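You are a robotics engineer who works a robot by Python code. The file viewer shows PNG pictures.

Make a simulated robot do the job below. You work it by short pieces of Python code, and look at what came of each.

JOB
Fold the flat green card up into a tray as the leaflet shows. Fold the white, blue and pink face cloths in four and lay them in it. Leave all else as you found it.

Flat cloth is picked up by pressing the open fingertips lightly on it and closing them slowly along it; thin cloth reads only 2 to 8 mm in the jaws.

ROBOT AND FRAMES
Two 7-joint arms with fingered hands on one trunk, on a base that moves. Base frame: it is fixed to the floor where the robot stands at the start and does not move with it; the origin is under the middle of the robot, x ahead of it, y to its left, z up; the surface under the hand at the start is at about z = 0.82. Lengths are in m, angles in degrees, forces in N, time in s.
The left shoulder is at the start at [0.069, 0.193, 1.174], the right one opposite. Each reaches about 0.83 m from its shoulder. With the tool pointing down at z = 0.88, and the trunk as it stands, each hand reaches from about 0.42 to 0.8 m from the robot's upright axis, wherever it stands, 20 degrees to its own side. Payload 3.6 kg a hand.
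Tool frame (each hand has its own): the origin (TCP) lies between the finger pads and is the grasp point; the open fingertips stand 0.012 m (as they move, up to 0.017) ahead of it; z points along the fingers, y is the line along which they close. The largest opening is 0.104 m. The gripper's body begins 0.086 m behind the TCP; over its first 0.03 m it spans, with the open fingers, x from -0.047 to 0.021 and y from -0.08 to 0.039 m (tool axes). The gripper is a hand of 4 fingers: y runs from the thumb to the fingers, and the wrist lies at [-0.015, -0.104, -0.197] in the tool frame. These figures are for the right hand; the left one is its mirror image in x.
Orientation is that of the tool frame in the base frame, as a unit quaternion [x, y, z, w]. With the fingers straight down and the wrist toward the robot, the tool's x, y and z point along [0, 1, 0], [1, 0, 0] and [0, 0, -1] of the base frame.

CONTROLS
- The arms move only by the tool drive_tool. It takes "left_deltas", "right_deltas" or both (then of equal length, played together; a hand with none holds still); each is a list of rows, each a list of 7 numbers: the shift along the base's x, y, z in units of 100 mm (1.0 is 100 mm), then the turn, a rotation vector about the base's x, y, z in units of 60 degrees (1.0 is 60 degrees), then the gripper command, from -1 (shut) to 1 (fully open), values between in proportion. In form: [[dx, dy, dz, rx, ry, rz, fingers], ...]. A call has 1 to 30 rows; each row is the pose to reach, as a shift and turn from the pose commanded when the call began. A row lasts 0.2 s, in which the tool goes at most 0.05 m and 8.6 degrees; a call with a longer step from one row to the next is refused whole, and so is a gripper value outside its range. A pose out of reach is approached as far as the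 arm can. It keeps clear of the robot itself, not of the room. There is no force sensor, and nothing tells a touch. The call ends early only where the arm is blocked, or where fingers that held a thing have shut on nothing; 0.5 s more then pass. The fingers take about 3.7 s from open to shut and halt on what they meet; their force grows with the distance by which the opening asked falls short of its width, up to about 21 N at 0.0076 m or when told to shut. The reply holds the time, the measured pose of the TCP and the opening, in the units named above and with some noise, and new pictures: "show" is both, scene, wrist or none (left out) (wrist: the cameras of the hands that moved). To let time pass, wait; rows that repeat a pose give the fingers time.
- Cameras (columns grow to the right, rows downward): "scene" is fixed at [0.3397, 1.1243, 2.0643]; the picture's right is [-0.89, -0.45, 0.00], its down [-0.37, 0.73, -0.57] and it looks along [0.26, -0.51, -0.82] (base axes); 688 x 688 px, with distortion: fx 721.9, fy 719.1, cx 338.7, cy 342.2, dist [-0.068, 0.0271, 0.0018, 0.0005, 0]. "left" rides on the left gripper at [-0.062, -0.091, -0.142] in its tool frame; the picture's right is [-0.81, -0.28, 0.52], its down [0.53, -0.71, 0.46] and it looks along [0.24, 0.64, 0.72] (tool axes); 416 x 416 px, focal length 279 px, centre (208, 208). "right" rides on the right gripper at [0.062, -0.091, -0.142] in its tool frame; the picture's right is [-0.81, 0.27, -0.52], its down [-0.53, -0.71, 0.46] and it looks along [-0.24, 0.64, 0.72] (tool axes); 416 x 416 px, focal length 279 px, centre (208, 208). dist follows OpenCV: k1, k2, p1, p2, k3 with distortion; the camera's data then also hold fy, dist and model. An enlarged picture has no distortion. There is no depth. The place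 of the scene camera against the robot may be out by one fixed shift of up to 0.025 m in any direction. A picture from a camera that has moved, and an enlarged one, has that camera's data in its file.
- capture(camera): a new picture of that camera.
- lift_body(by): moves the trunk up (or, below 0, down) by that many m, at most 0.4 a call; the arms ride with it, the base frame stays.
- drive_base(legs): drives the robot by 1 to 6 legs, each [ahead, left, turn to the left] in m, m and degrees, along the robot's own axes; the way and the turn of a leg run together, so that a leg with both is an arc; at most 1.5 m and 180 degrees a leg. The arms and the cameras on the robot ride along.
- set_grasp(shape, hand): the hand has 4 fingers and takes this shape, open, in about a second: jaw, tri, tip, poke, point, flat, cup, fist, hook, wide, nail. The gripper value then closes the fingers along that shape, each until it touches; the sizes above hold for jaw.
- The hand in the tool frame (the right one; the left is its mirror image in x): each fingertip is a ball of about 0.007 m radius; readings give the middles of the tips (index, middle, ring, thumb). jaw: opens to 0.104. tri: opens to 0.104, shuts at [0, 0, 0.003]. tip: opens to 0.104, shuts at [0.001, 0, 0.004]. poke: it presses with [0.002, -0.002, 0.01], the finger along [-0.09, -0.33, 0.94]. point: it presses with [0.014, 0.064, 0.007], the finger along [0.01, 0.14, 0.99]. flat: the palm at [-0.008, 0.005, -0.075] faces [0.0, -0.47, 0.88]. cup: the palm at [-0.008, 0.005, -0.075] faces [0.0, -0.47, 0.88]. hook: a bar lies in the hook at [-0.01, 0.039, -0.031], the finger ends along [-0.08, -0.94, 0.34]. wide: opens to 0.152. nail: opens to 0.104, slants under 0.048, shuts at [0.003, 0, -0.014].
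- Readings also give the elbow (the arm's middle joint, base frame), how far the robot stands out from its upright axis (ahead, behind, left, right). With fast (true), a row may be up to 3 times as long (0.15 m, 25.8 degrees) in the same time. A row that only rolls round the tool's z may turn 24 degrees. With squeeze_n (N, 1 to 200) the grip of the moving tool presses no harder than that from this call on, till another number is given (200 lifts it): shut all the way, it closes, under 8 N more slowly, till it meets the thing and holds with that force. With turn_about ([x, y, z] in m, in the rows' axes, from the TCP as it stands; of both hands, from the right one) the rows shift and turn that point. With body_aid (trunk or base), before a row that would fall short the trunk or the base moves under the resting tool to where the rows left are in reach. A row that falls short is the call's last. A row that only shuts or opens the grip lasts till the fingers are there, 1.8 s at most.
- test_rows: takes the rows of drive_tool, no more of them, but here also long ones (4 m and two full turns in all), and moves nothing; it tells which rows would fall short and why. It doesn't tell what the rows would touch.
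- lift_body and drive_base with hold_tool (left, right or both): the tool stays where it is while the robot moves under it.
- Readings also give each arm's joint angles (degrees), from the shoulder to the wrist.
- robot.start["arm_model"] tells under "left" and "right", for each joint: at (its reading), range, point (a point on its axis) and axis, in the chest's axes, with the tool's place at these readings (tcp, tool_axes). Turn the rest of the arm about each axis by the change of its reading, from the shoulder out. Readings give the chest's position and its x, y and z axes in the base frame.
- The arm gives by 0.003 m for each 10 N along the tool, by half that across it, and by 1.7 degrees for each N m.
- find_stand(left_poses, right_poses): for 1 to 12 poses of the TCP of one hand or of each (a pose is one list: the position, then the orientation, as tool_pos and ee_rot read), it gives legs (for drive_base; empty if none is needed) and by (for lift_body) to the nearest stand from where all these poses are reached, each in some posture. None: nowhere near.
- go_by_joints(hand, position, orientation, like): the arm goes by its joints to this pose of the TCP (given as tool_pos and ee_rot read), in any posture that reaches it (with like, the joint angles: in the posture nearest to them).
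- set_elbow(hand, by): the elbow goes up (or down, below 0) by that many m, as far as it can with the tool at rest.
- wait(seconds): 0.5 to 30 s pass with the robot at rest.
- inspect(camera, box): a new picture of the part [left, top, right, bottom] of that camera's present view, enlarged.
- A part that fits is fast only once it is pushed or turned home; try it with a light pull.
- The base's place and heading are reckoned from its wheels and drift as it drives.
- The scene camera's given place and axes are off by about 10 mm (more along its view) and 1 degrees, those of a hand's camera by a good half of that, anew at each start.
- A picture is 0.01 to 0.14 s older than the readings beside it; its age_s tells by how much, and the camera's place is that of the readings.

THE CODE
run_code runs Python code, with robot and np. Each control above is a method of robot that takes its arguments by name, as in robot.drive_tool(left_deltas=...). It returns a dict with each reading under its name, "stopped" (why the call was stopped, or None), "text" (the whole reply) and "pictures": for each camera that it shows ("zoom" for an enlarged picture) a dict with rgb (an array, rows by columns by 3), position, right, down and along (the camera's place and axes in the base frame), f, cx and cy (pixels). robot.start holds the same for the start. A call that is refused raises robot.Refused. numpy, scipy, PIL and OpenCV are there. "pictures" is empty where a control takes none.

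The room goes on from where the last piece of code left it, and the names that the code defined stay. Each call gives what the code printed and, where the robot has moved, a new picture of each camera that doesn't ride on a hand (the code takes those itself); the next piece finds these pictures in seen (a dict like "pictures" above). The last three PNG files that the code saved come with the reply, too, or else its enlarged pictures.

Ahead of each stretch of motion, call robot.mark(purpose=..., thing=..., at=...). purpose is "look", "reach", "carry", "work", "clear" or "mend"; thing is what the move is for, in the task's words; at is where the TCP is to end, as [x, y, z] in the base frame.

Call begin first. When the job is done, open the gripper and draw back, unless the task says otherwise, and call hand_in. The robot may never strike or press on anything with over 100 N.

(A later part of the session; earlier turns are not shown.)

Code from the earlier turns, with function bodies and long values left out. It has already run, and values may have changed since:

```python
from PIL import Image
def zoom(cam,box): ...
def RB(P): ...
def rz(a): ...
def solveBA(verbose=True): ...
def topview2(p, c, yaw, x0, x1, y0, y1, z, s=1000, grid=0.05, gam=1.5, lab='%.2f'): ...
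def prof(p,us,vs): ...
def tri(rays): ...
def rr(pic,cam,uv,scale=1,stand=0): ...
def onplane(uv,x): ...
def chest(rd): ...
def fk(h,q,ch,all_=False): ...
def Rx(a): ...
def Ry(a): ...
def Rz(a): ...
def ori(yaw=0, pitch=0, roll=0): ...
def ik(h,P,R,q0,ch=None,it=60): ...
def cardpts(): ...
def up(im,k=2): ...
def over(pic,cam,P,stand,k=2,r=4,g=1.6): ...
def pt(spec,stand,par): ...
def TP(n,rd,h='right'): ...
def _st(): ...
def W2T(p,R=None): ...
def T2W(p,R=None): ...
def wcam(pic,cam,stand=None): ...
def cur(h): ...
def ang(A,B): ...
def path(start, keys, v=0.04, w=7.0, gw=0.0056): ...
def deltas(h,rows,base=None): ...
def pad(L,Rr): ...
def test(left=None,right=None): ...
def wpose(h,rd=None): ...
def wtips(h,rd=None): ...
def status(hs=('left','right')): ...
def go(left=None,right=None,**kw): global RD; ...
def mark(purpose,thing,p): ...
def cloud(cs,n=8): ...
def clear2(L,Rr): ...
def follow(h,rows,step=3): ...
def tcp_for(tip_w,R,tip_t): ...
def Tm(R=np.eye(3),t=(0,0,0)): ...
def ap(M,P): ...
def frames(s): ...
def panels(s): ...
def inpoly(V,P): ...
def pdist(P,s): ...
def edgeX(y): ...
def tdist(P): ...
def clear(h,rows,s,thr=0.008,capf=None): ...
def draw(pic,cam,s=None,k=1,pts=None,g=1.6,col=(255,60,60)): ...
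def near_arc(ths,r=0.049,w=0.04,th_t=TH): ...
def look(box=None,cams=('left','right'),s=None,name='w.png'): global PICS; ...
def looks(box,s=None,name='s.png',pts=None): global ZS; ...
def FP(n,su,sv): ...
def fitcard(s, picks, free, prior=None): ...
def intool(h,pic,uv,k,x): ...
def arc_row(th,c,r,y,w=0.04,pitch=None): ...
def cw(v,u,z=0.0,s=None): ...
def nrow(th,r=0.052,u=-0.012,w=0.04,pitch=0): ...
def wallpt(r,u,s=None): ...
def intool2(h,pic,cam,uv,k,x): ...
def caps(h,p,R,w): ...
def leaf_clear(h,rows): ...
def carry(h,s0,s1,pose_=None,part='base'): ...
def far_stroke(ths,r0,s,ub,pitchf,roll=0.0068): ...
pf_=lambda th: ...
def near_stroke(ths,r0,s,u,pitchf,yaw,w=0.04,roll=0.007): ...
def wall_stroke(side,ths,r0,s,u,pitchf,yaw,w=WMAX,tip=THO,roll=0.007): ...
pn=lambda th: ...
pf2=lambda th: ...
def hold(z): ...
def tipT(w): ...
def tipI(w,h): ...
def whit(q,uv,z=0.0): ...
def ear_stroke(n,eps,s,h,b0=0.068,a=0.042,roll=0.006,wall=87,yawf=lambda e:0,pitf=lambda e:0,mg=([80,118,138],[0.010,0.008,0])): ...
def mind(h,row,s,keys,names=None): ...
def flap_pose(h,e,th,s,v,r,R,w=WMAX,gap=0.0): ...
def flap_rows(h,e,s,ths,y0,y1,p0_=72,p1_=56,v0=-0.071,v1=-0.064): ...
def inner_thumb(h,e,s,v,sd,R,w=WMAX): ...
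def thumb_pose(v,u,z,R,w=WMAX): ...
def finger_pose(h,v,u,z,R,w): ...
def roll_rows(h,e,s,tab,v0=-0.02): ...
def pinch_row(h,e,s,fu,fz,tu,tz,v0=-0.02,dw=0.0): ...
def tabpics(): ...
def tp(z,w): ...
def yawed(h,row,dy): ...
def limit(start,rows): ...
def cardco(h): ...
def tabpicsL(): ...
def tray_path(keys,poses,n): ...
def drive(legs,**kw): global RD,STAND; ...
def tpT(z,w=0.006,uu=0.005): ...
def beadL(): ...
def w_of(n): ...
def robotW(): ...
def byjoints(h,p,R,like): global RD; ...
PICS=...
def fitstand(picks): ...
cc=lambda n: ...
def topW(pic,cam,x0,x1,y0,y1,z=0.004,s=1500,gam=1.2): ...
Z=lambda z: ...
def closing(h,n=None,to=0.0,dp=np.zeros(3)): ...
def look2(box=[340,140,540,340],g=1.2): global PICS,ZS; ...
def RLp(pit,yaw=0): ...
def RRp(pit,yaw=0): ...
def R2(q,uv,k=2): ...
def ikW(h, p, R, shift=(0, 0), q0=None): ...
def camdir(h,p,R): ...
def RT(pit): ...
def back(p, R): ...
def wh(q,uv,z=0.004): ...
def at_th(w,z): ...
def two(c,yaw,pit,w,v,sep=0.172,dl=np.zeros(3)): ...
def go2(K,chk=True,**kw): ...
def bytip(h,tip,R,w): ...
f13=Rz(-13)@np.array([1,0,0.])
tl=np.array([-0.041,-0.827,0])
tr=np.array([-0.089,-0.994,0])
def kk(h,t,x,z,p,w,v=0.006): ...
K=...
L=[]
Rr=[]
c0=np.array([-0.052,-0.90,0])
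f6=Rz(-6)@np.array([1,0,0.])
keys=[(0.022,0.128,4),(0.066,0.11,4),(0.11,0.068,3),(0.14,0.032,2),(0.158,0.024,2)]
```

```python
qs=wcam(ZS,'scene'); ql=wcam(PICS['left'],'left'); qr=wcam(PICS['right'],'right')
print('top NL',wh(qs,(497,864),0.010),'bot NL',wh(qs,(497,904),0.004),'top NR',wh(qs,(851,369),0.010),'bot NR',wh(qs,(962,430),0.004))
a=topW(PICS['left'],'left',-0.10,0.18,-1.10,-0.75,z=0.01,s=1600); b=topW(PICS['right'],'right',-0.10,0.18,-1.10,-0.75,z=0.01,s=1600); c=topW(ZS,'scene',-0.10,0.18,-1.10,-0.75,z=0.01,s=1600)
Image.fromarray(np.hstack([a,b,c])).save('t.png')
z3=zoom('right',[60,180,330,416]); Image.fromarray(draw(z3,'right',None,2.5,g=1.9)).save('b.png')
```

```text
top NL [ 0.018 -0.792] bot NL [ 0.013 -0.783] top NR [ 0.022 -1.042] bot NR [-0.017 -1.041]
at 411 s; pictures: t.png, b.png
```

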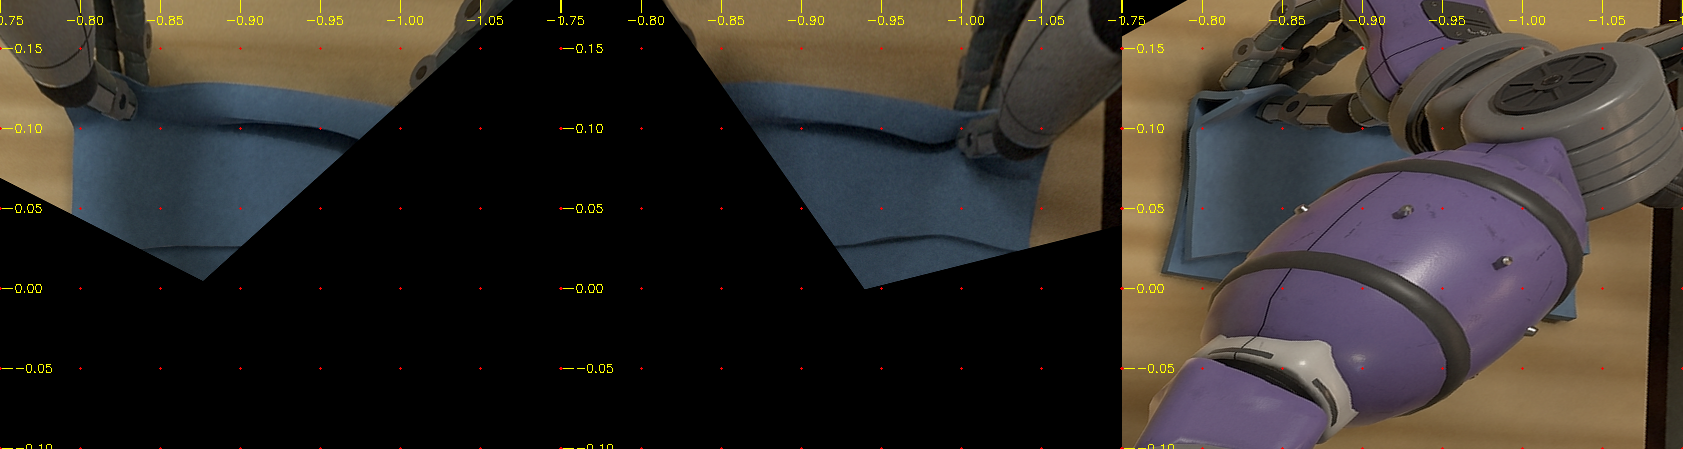

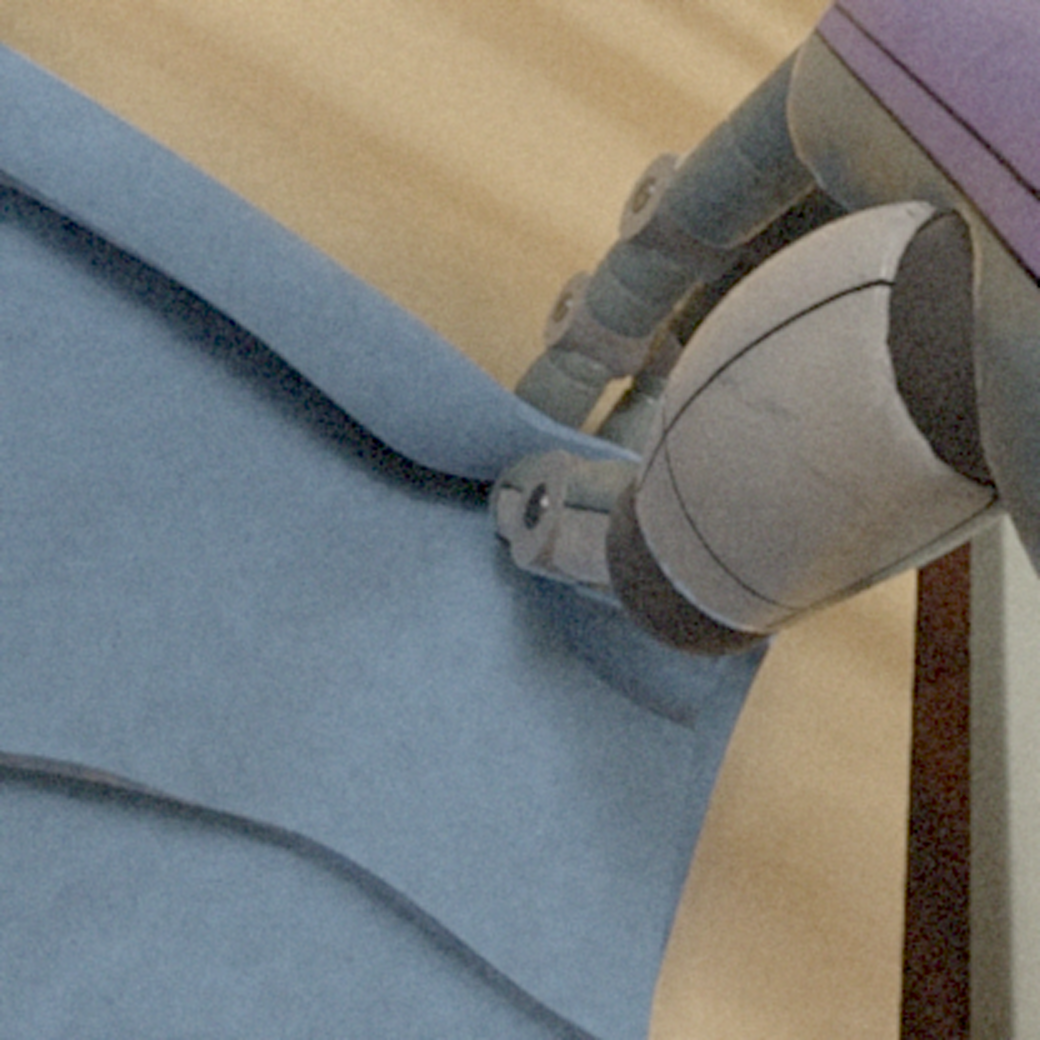

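```python
c1=c0+f6*0.158
K=[two(c1+f6*0.008+Z(0.025),-6,2,0.02,0.01,0.173),two(c1+f6*0.016+Z(0.034),-6,2,0.04,0.01,0.173),two(c1+f6*0.005+Z(0.065),-6,2,0.046,0.025,0.175)]
K.append(((np.array([0.03,-0.77,0.10]),ori(-20,5,-4),0.05,0.03),(np.array([0.04,-0.985,0.07]),ori(-3,2,3),0.044,0.03)))
mark('clear','blue face cloth',K[-1][1][0])
go2(K); status(); look2([420,90,580,250])
a=topW(PICS['left'],'left',-0.10,0.18,-1.10,-0.75,z=0.01,s=1600); b=topW(PICS['right'],'right',-0.10,0.18,-1.10,-0.75,z=0.01,s=1600); c=topW(ZS,'scene',-0.10,0.18,-1.10,-0.75,z=0.01,s=1600)
Image.fromarray(np.hstack([a,b,c])).save('t.png')
```

```text
hand-hand clearance (0.046, 0, 'cam', 'cam')
test 13 rows: every row is in reach
left fingertips at the last pose, as now bent (base frame): [[0.665, -0.155, 0.92], [0.672, -0.14, 0.92], [0.675, -0.123, 0.922], [0.651, -0.143, 0.921]]
right fingertips at the last pose, as now bent (base frame): [[0.654, -0.356, 0.888], [0.651, -0.373, 0.888], [0.644, -0.389, 0.889], [0.635, -0.356, 0.889]]
left at [ 0.0294 -0.7709  0.1008] err mm [-0.6 -0.9  0.8] deg 0.3 w 0.0485 q [77.2, 42.6, -48.7, 108.1, 42.9, -71.8, 38.3]
   tips [[0.0579, -0.7878, 0.1001], [0.0633, -0.7707, 0.0991], [0.0695, -0.7552, 0.102], [-0.0001, -0.7597, 0.0953]]
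right at [ 0.0389 -0.9863  0.0692] err mm [-1.1 -1.3 -0.8] deg 0.6 w 0.0429 q [75.7, 24.3, -46.2, 95.6, 26.8, -81.8, 42.7]
   tips [[0.0684, -0.9813, 0.067], [0.0695, -0.9991, 0.0655], [0.0681, -1.0154, 0.0689], [0.0088, -0.9855, 0.0647]]
at 414 s; pictures: scene, w.png, s.png, t.png
```

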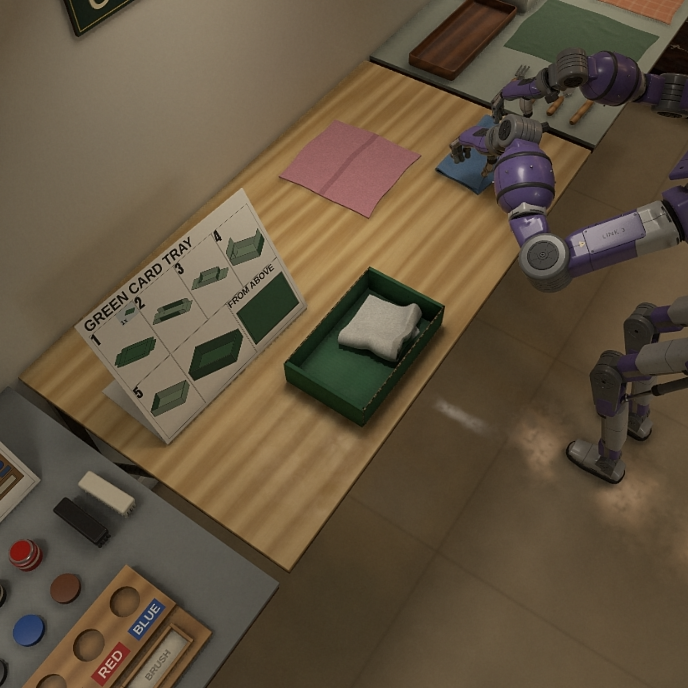

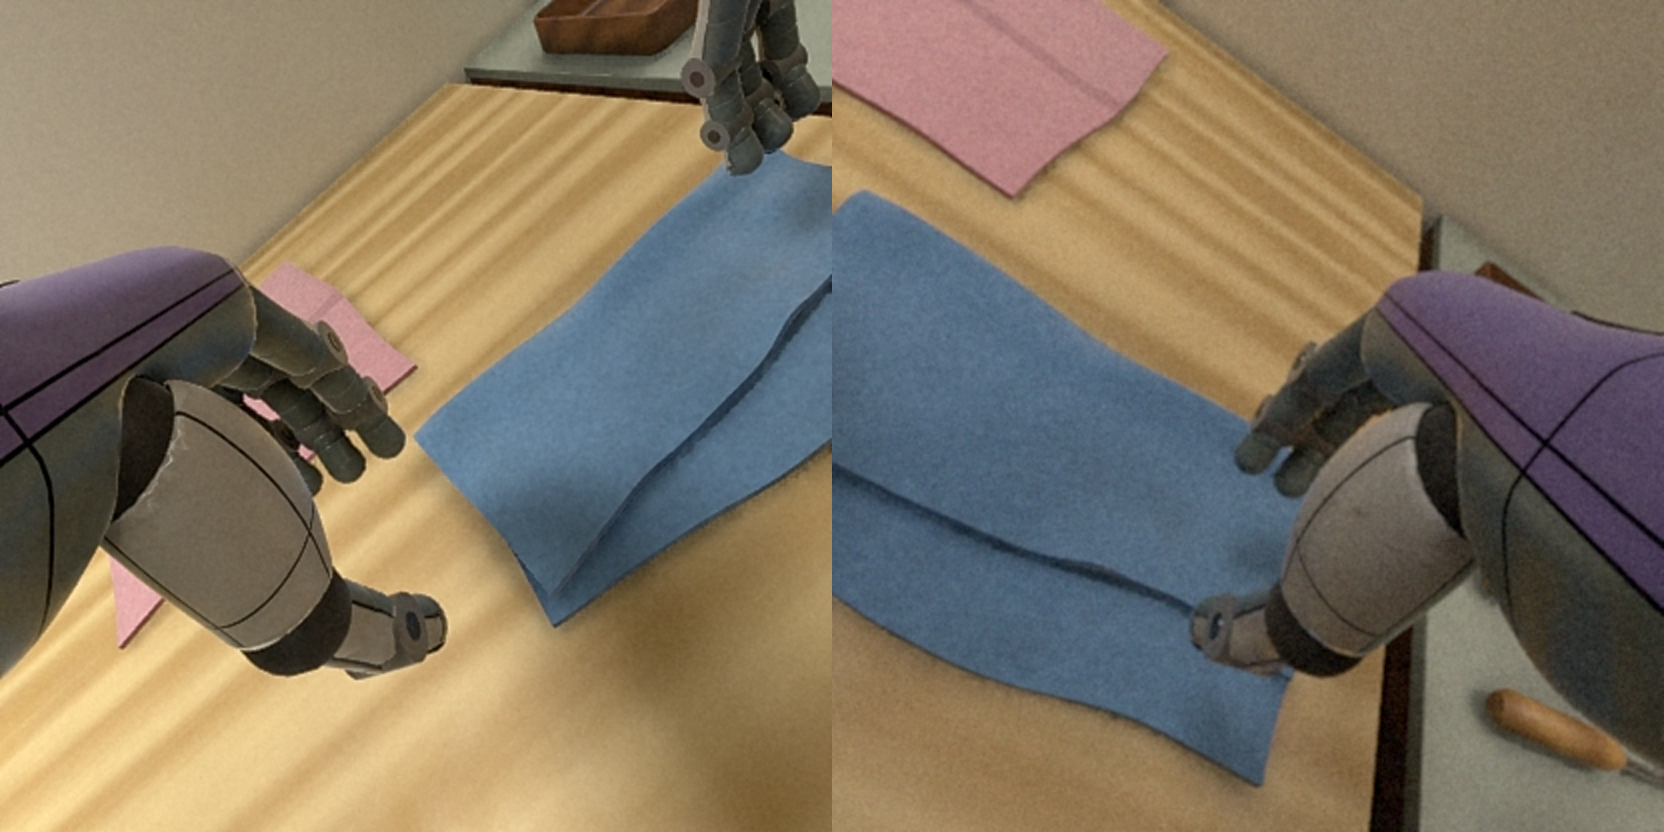

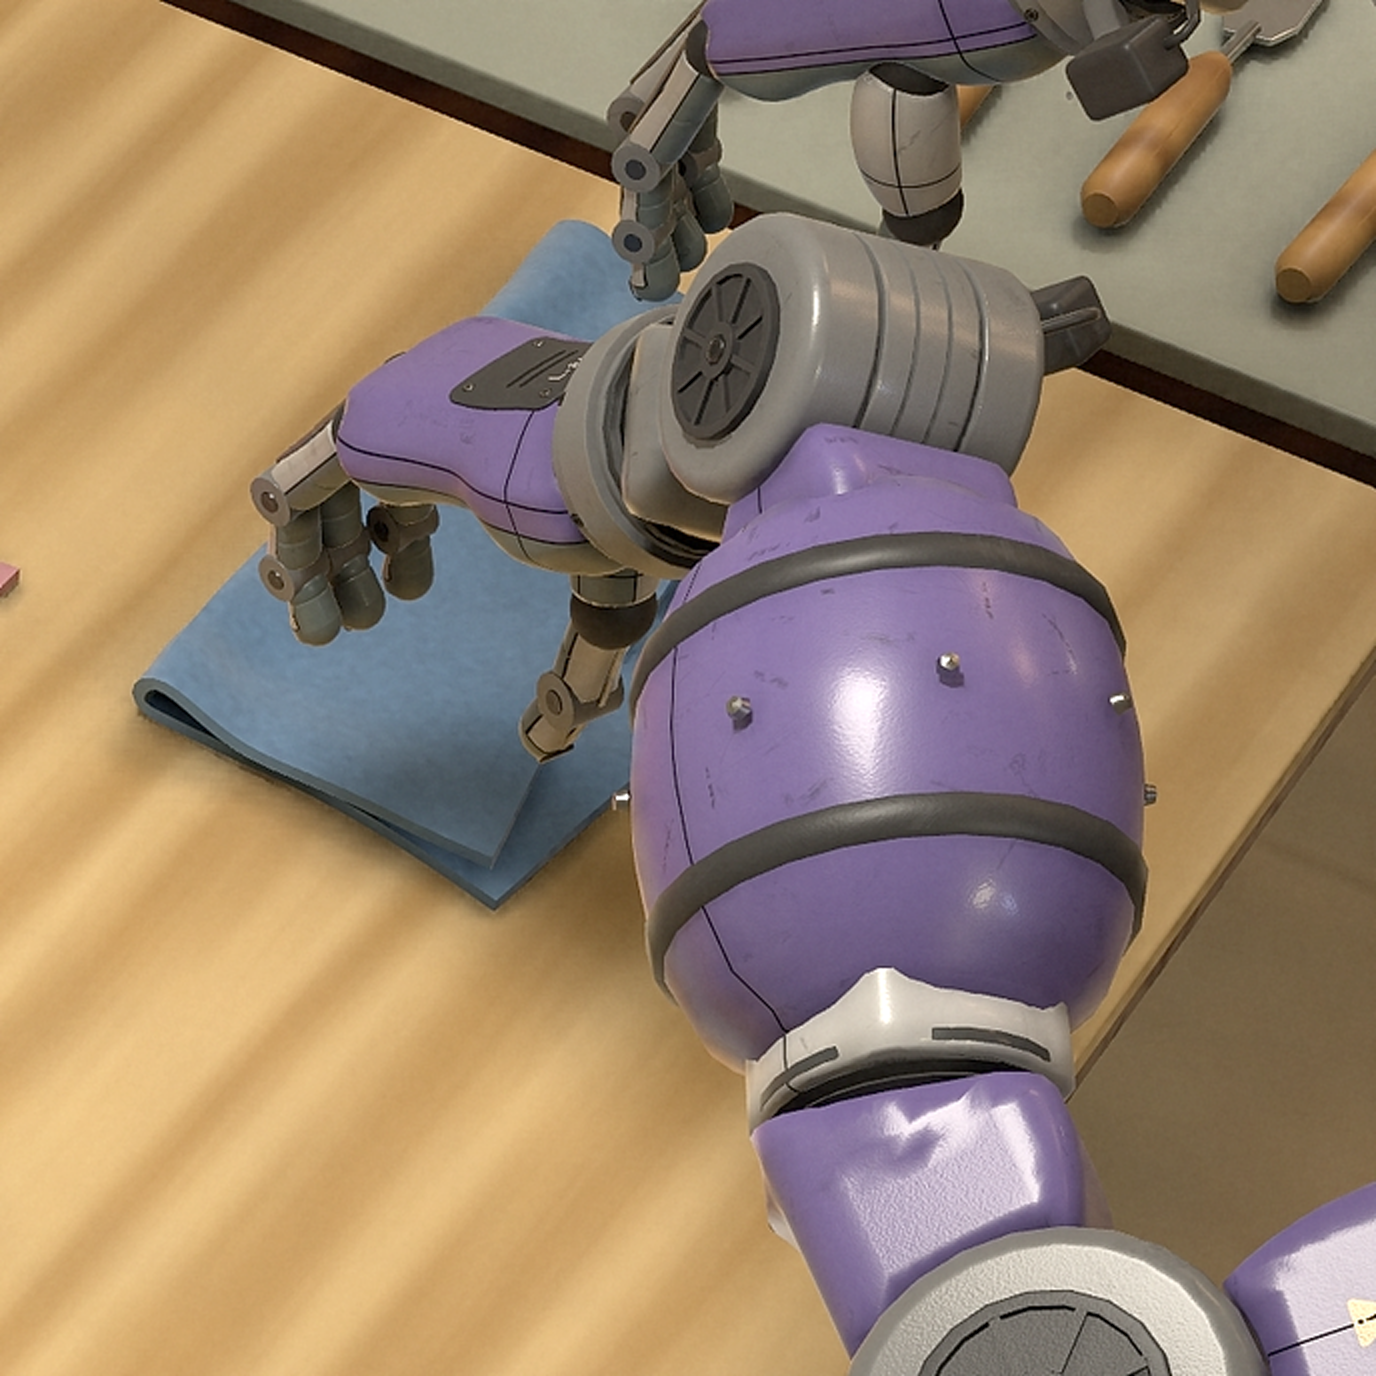

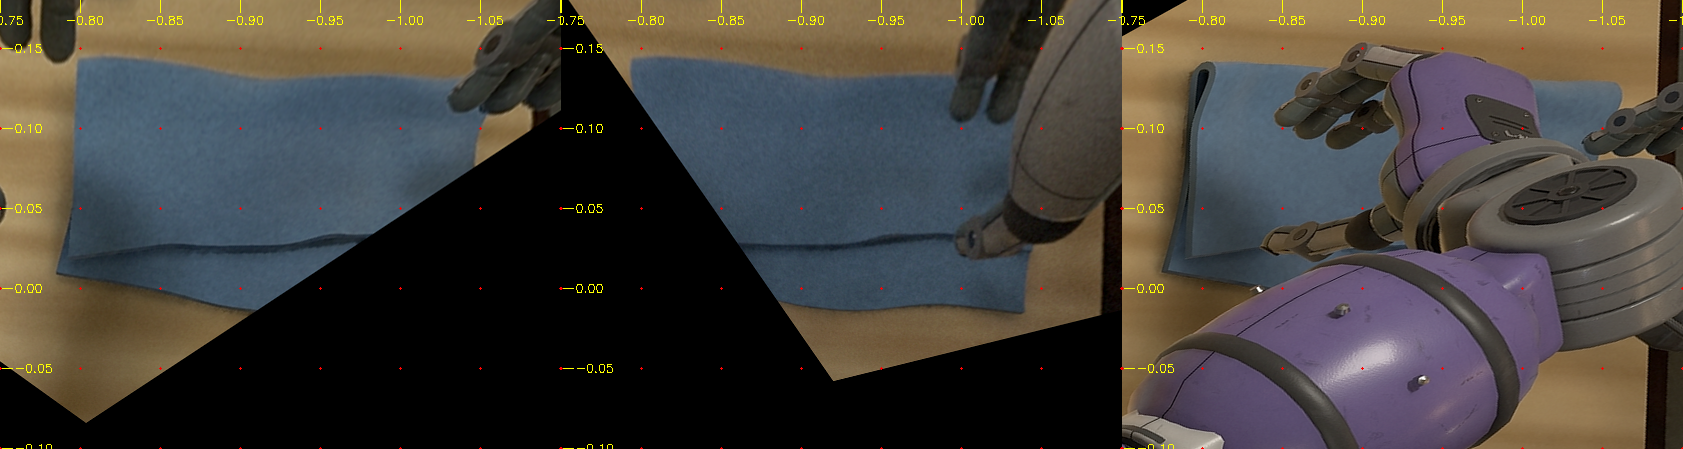

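```python
tr=np.array([0.069,-0.968,0])
def kr(x,z,p,w,v=0.006):
    R=ori(0,p,3); return (bytip('right',tr+np.array([x,0,z]),R,w),R,w,v)
Rr=path(cur('right'),[kr(0,0.026,2.4,0.037,0.02),kr(0,0.0132,2.4,0.037,0.005)])
clear2(None,Rr)
mark('mend','blue face cloth',Rr[-1][0])
go(None,Rr); status()
Rr=[]
for w in np.linspace(0.037,0.0,11)[1:]:
    we=max(w,0.008); p=np.degrees(np.arcsin(0.0022/(we+0.015))); b=kr(0,0.0132,p,we); Rr.append((b[0],b[1],w))
go(None,Rr,squeeze_n=12); status(); look2([420,90,580,250])
```

```text
hand-hand clearance (0.11, 0, 'cam', 'cam')
left at [ 0.03   -0.7712  0.1008] err mm [-0.  -1.2  0.8] deg 0.3 w 0.0485 q [77.3, 42.5, -48.8, 107.8, 43.0, -71.9, 38.2]
   tips [[0.0584, -0.7881, 0.1], [0.0638, -0.7711, 0.099], [0.0701, -0.7555, 0.1019], [0.0005, -0.7601, 0.0953]]
right at [ 0.0419 -0.9667  0.0165] err mm [-0.9 -1.5  0.2] deg 0.5 w 0.037 q [71.8, 21.9, -48.8, 90.6, 23.1, -73.5, 41.3]
   tips [[0.0675, -0.9606, 0.0138], [0.0684, -0.9772, 0.014], [0.0689, -0.9944, 0.0167], [0.015, -0.9662, 0.0115]]
left at [ 0.03   -0.7711  0.1008] err mm [-0.  -1.1  0.8] deg 0.3 w 0.0485 q [77.3, 42.5, -48.8, 107.8, 43.0, -71.9, 38.2]
   tips [[0.0584, -0.788, 0.1], [0.0638, -0.771, 0.099], [0.0701, -0.7554, 0.1019], [0.0005, -0.76, 0.0953]]
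right at [ 0.056  -0.9666  0.0161] err mm [-1.2 -1.4 -0.1] deg 0.6 w 0.0092 q [71.8, 21.2, -48.8, 88.7, 21.0, -70.0, 41.2]
   tips [[0.0664, -0.9602, 0.0138], [0.0662, -0.9767, 0.0143], [0.0633, -0.9947, 0.0154], [0.0513, -0.9652, 0.0142]]
at 419 s; pictures: scene, w.png, s.png
```

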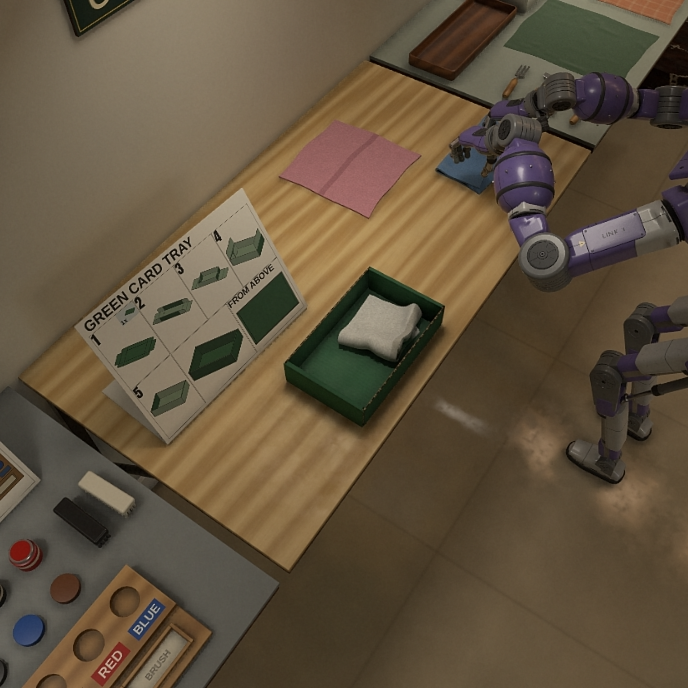

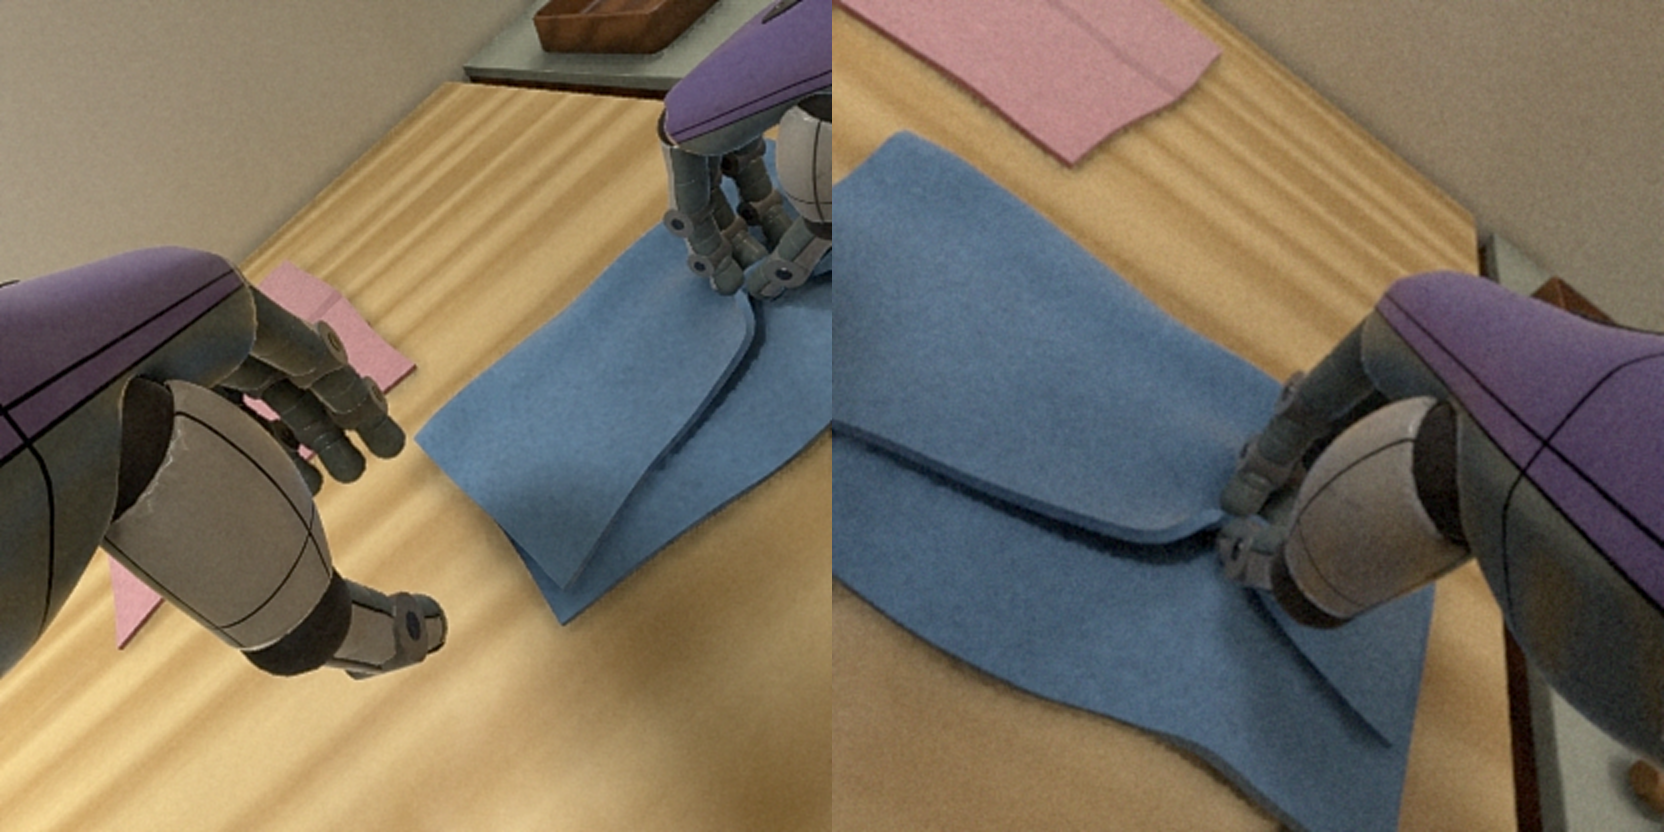

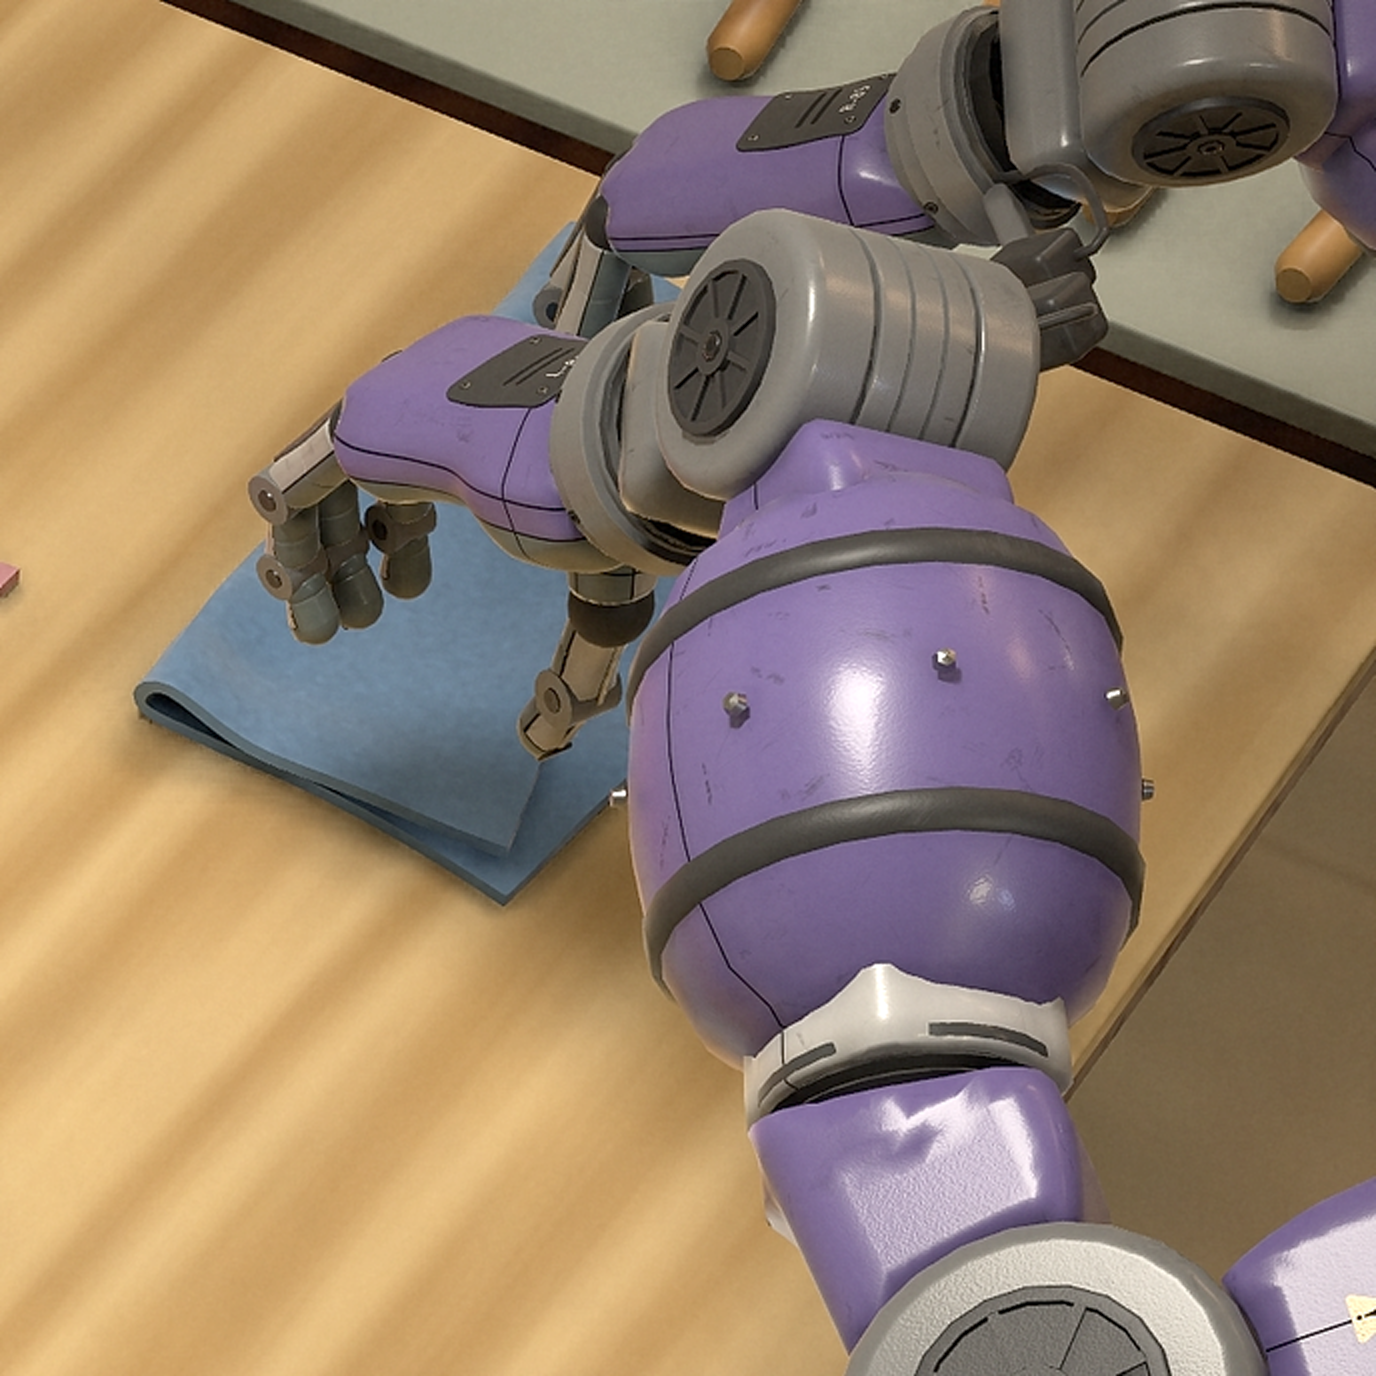

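```python
p0,R0_,_=cur('right')
Rr=path(cur('right'),[(p0+np.array([-0.004,0,0.018]),ori(0,9,3),0.0,0.008),(p0+np.array([-0.035,0,0.026]),ori(0,14,3),0.0,0.01),(p0+np.array([-0.06,0,0.014]),ori(0,18,3),0.0,0.01)])
mark('mend','blue face cloth',Rr[-1][0]); clear2(None,Rr)
go(None,Rr); status(); look2([420,90,580,250])
a=topW(PICS['left'],'left',-0.10,0.18,-1.10,-0.75,z=0.01,s=1600); b=topW(PICS['right'],'right',-0.10,0.18,-1.10,-0.75,z=0.01,s=1600); c=topW(ZS,'scene',-0.10,0.18,-1.10,-0.75,z=0.01,s=1600)
Image.fromarray(np.hstack([a,b,c])).save('t.png')
```

```text
hand-hand clearance (0.113, 3, 'cam', 'cam')
left at [ 0.03   -0.7712  0.1008] err mm [-0.  -1.2  0.8] deg 0.3 w 0.0485 q [78.4, 43.1, -50.1, 107.9, 43.5, -71.2, 39.0]
   tips [[0.0584, -0.7881, 0.1], [0.0638, -0.7711, 0.099], [0.0701, -0.7555, 0.1019], [0.0005, -0.7601, 0.0953]]
right at [-0.0037 -0.9663  0.0301] err mm [-0.9 -1.1 -0.1] deg 0.6 w 0.0086 q [59.5, 30.1, -49.6, 111.5, 4.9, -68.5, 52.3]
   tips [[0.0069, -0.9599, 0.0301], [0.0065, -0.9772, 0.0298], [0.0035, -0.9945, 0.031], [-0.0089, -0.9652, 0.0283]]
at 421 s; pictures: scene, w.png, s.png, t.png
```

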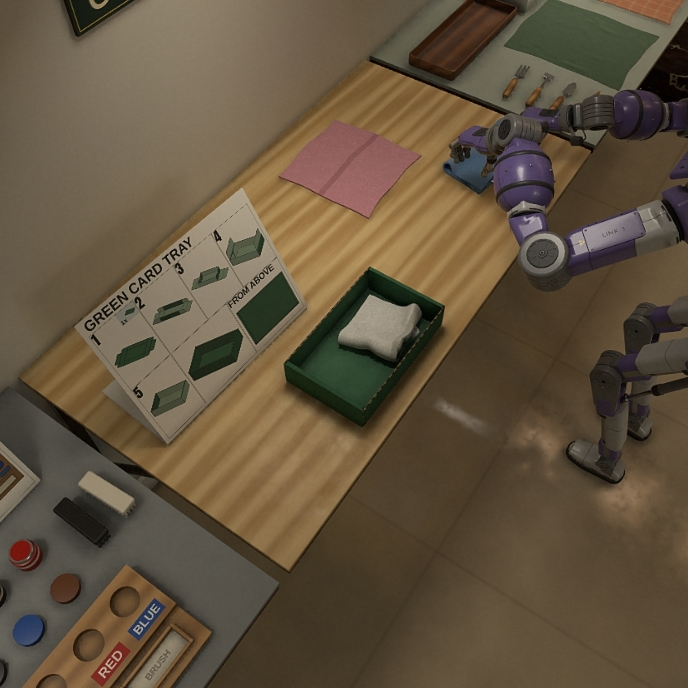

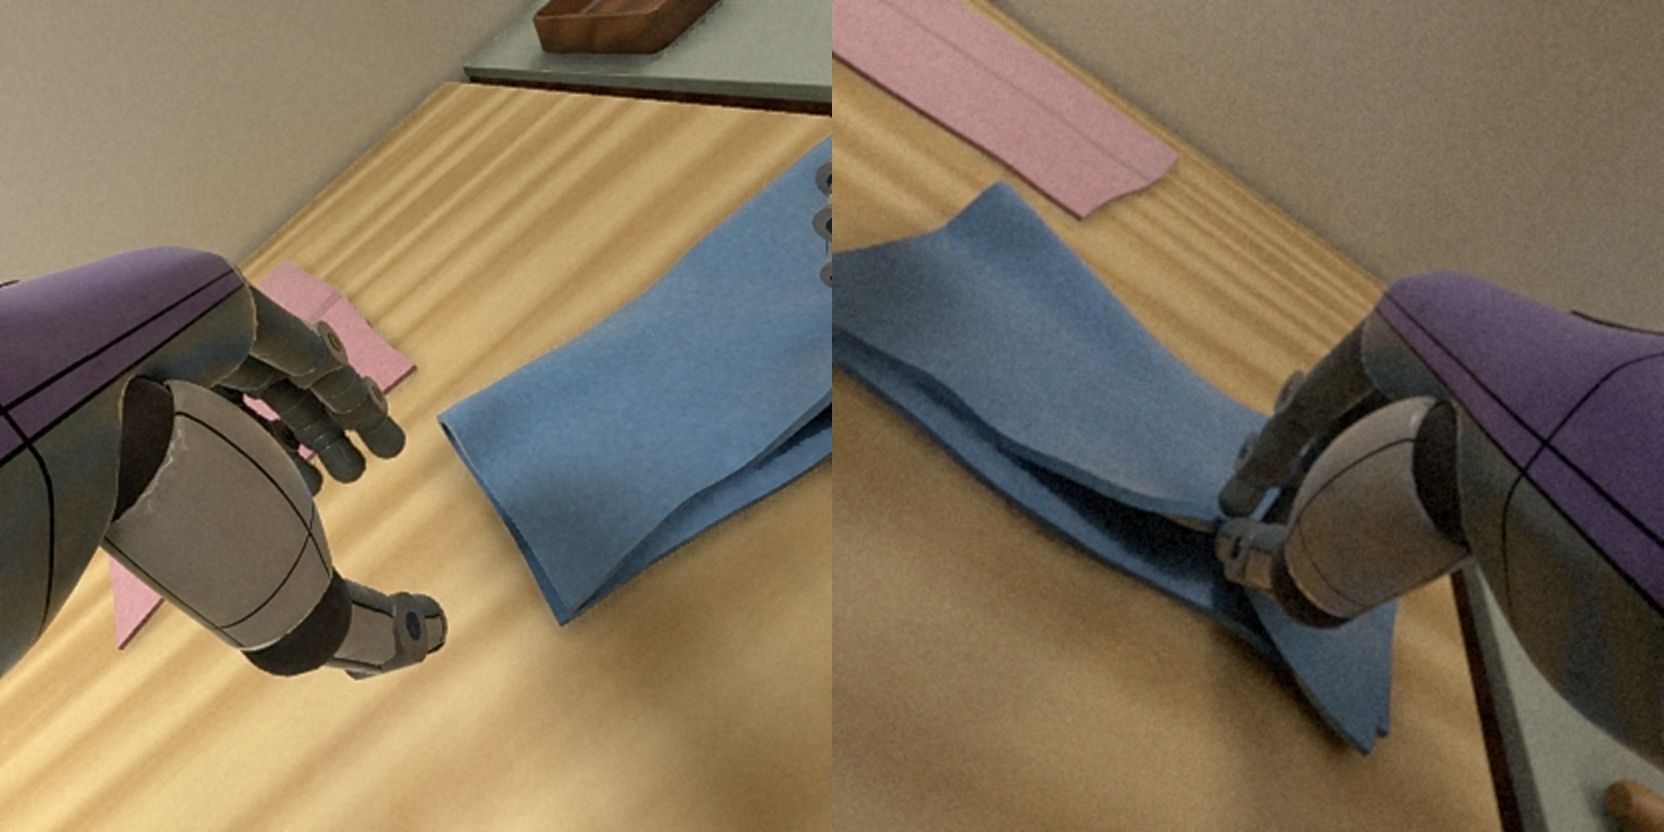

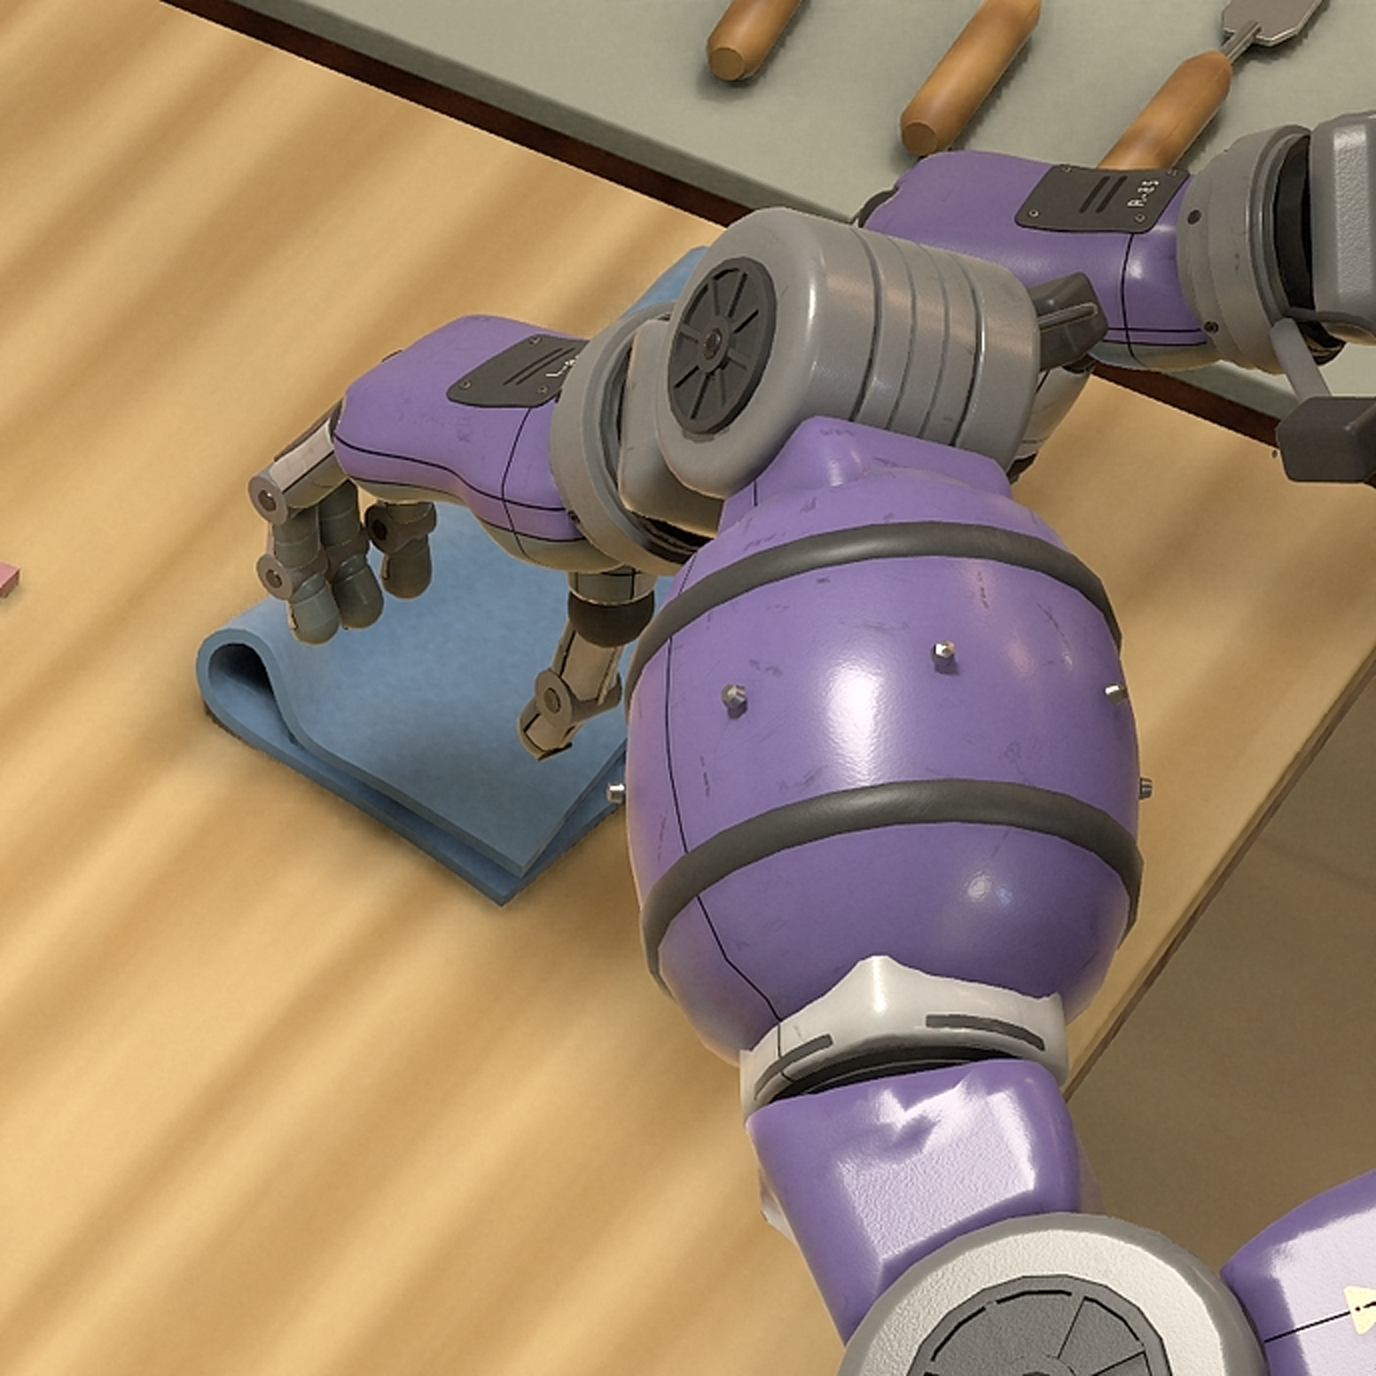

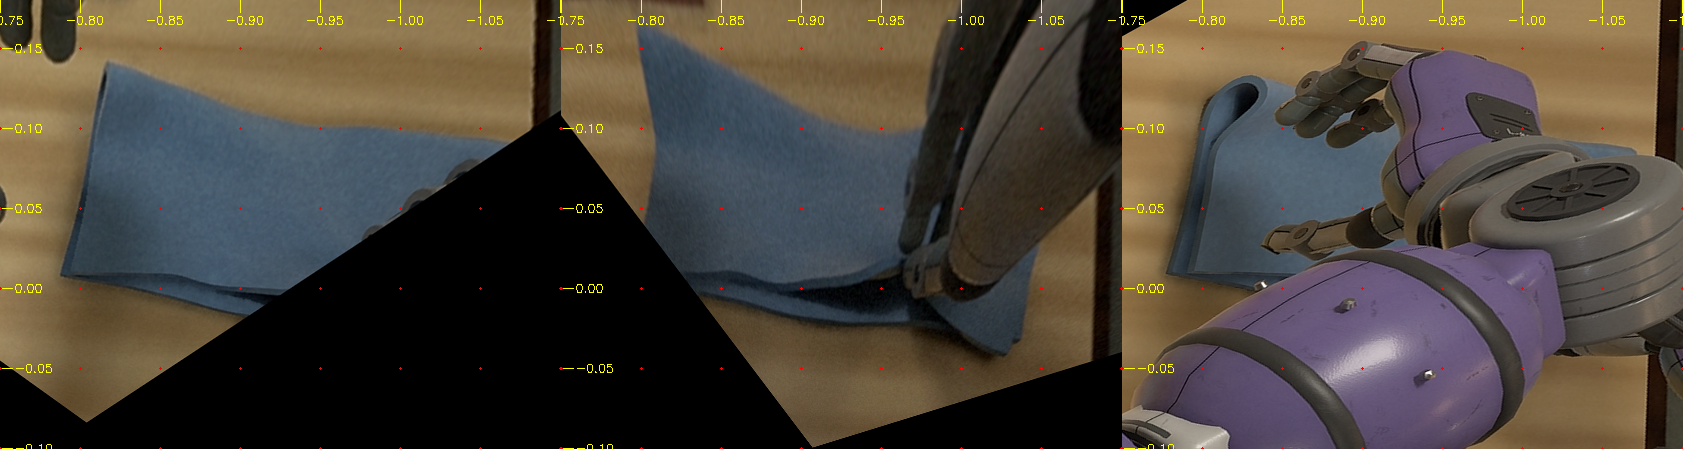

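```python
p0,R0_,_=cur('right')
Rr=path(cur('right'),[(p0+np.array([-0.001,0,-0.004]),ori(0,14,3),0.012,0.01),(p0+np.array([-0.008,0,-0.002]),ori(0,8,3),0.034,0.01),(p0+np.array([-0.004,0.002,0.03]),ori(8,4,3),0.05,0.025),(np.array([0.03,-0.935,0.085]),ori(50,2,3),0.062),(np.array([0.046,-0.922,0.065]),ori(81,1,3),0.066)])
L=path(cur('left'),[(np.array([-0.02,-0.66,0.16]),ori(-20,12,-4),0.056)],v=0.012)
clear2(L,Rr); follow('right',Rr,5); test(L,Rr)
mark('clear','blue face cloth',p0+Z(0.03)); go(L[:7],Rr[:7])
mark('reach','blue face cloth',np.array([0.046,-0.922,0.015])); go(L[7:],Rr[7:]); status(); look2([420,90,580,250])
a=topW(PICS['left'],'left',-0.10,0.18,-1.10,-0.75,z=0.01,s=1600); b=topW(PICS['right'],'right',-0.10,0.18,-1.10,-0.75,z=0.01,s=1600); c=topW(ZS,'scene',-0.10,0.18,-1.10,-0.75,z=0.01,s=1600)
Image.fromarray(np.hstack([a,b,c])).save('t.png')
```

```text
hand-hand clearance (0.138, 0, 'cam', 'cam')
   0 [ 60.  30. -50. 111.   6. -69.  52.] 0.0 33
   5 [ 66.  30. -52. 109.  17. -75.  52.] 0.0 35
   10 [ 81.  35. -58. 104.  42. -69.  36.] 0.0 40
   15 [ 92.  27. -62.  79.  79. -63. -18.] 0.0 50
   19 [ 97.  14. -61.  49.  93. -76. -60.] 0.0 37
test 20 rows: every row is in reach
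left fingertips at the last pose, as now bent (base frame): [[0.648, -0.051, 0.986], [0.655, -0.036, 0.985], [0.663, -0.02, 0.988], [0.595, -0.016, 0.974]]
right fingertips at the last pose, as now bent (base frame): [[0.653, -0.288, 0.884], [0.669, -0.293, 0.883], [0.685, -0.299, 0.885], [0.654, -0.304, 0.886]]
left at [-0.02   -0.6612  0.1611] err mm [ 0.  -1.2  1.1] deg 0.4 w 0.0551 q [68.3, 70.7, -37.4, 124.4, 56.6, -58.7, 37.3]
   tips [[0.0117, -0.6791, 0.1648], [0.0166, -0.6627, 0.1635], [0.0229, -0.6475, 0.1669], [-0.0529, -0.6498, 0.1511]]
right at [ 0.0449 -0.923   0.0645] err mm [-1.1 -1.  -0.5] deg 0.8 w 0.0637 q [92.8, 11.6, -49.3, 50.0, 82.7, -81.4, -60.7]
   tips [[0.0451, -0.8826, 0.0612], [0.0617, -0.8853, 0.0604], [0.0786, -0.8876, 0.0635], [0.0393, -0.9639, 0.0601]]
at 426 s; pictures: scene, w.png, s.png, t.png
```

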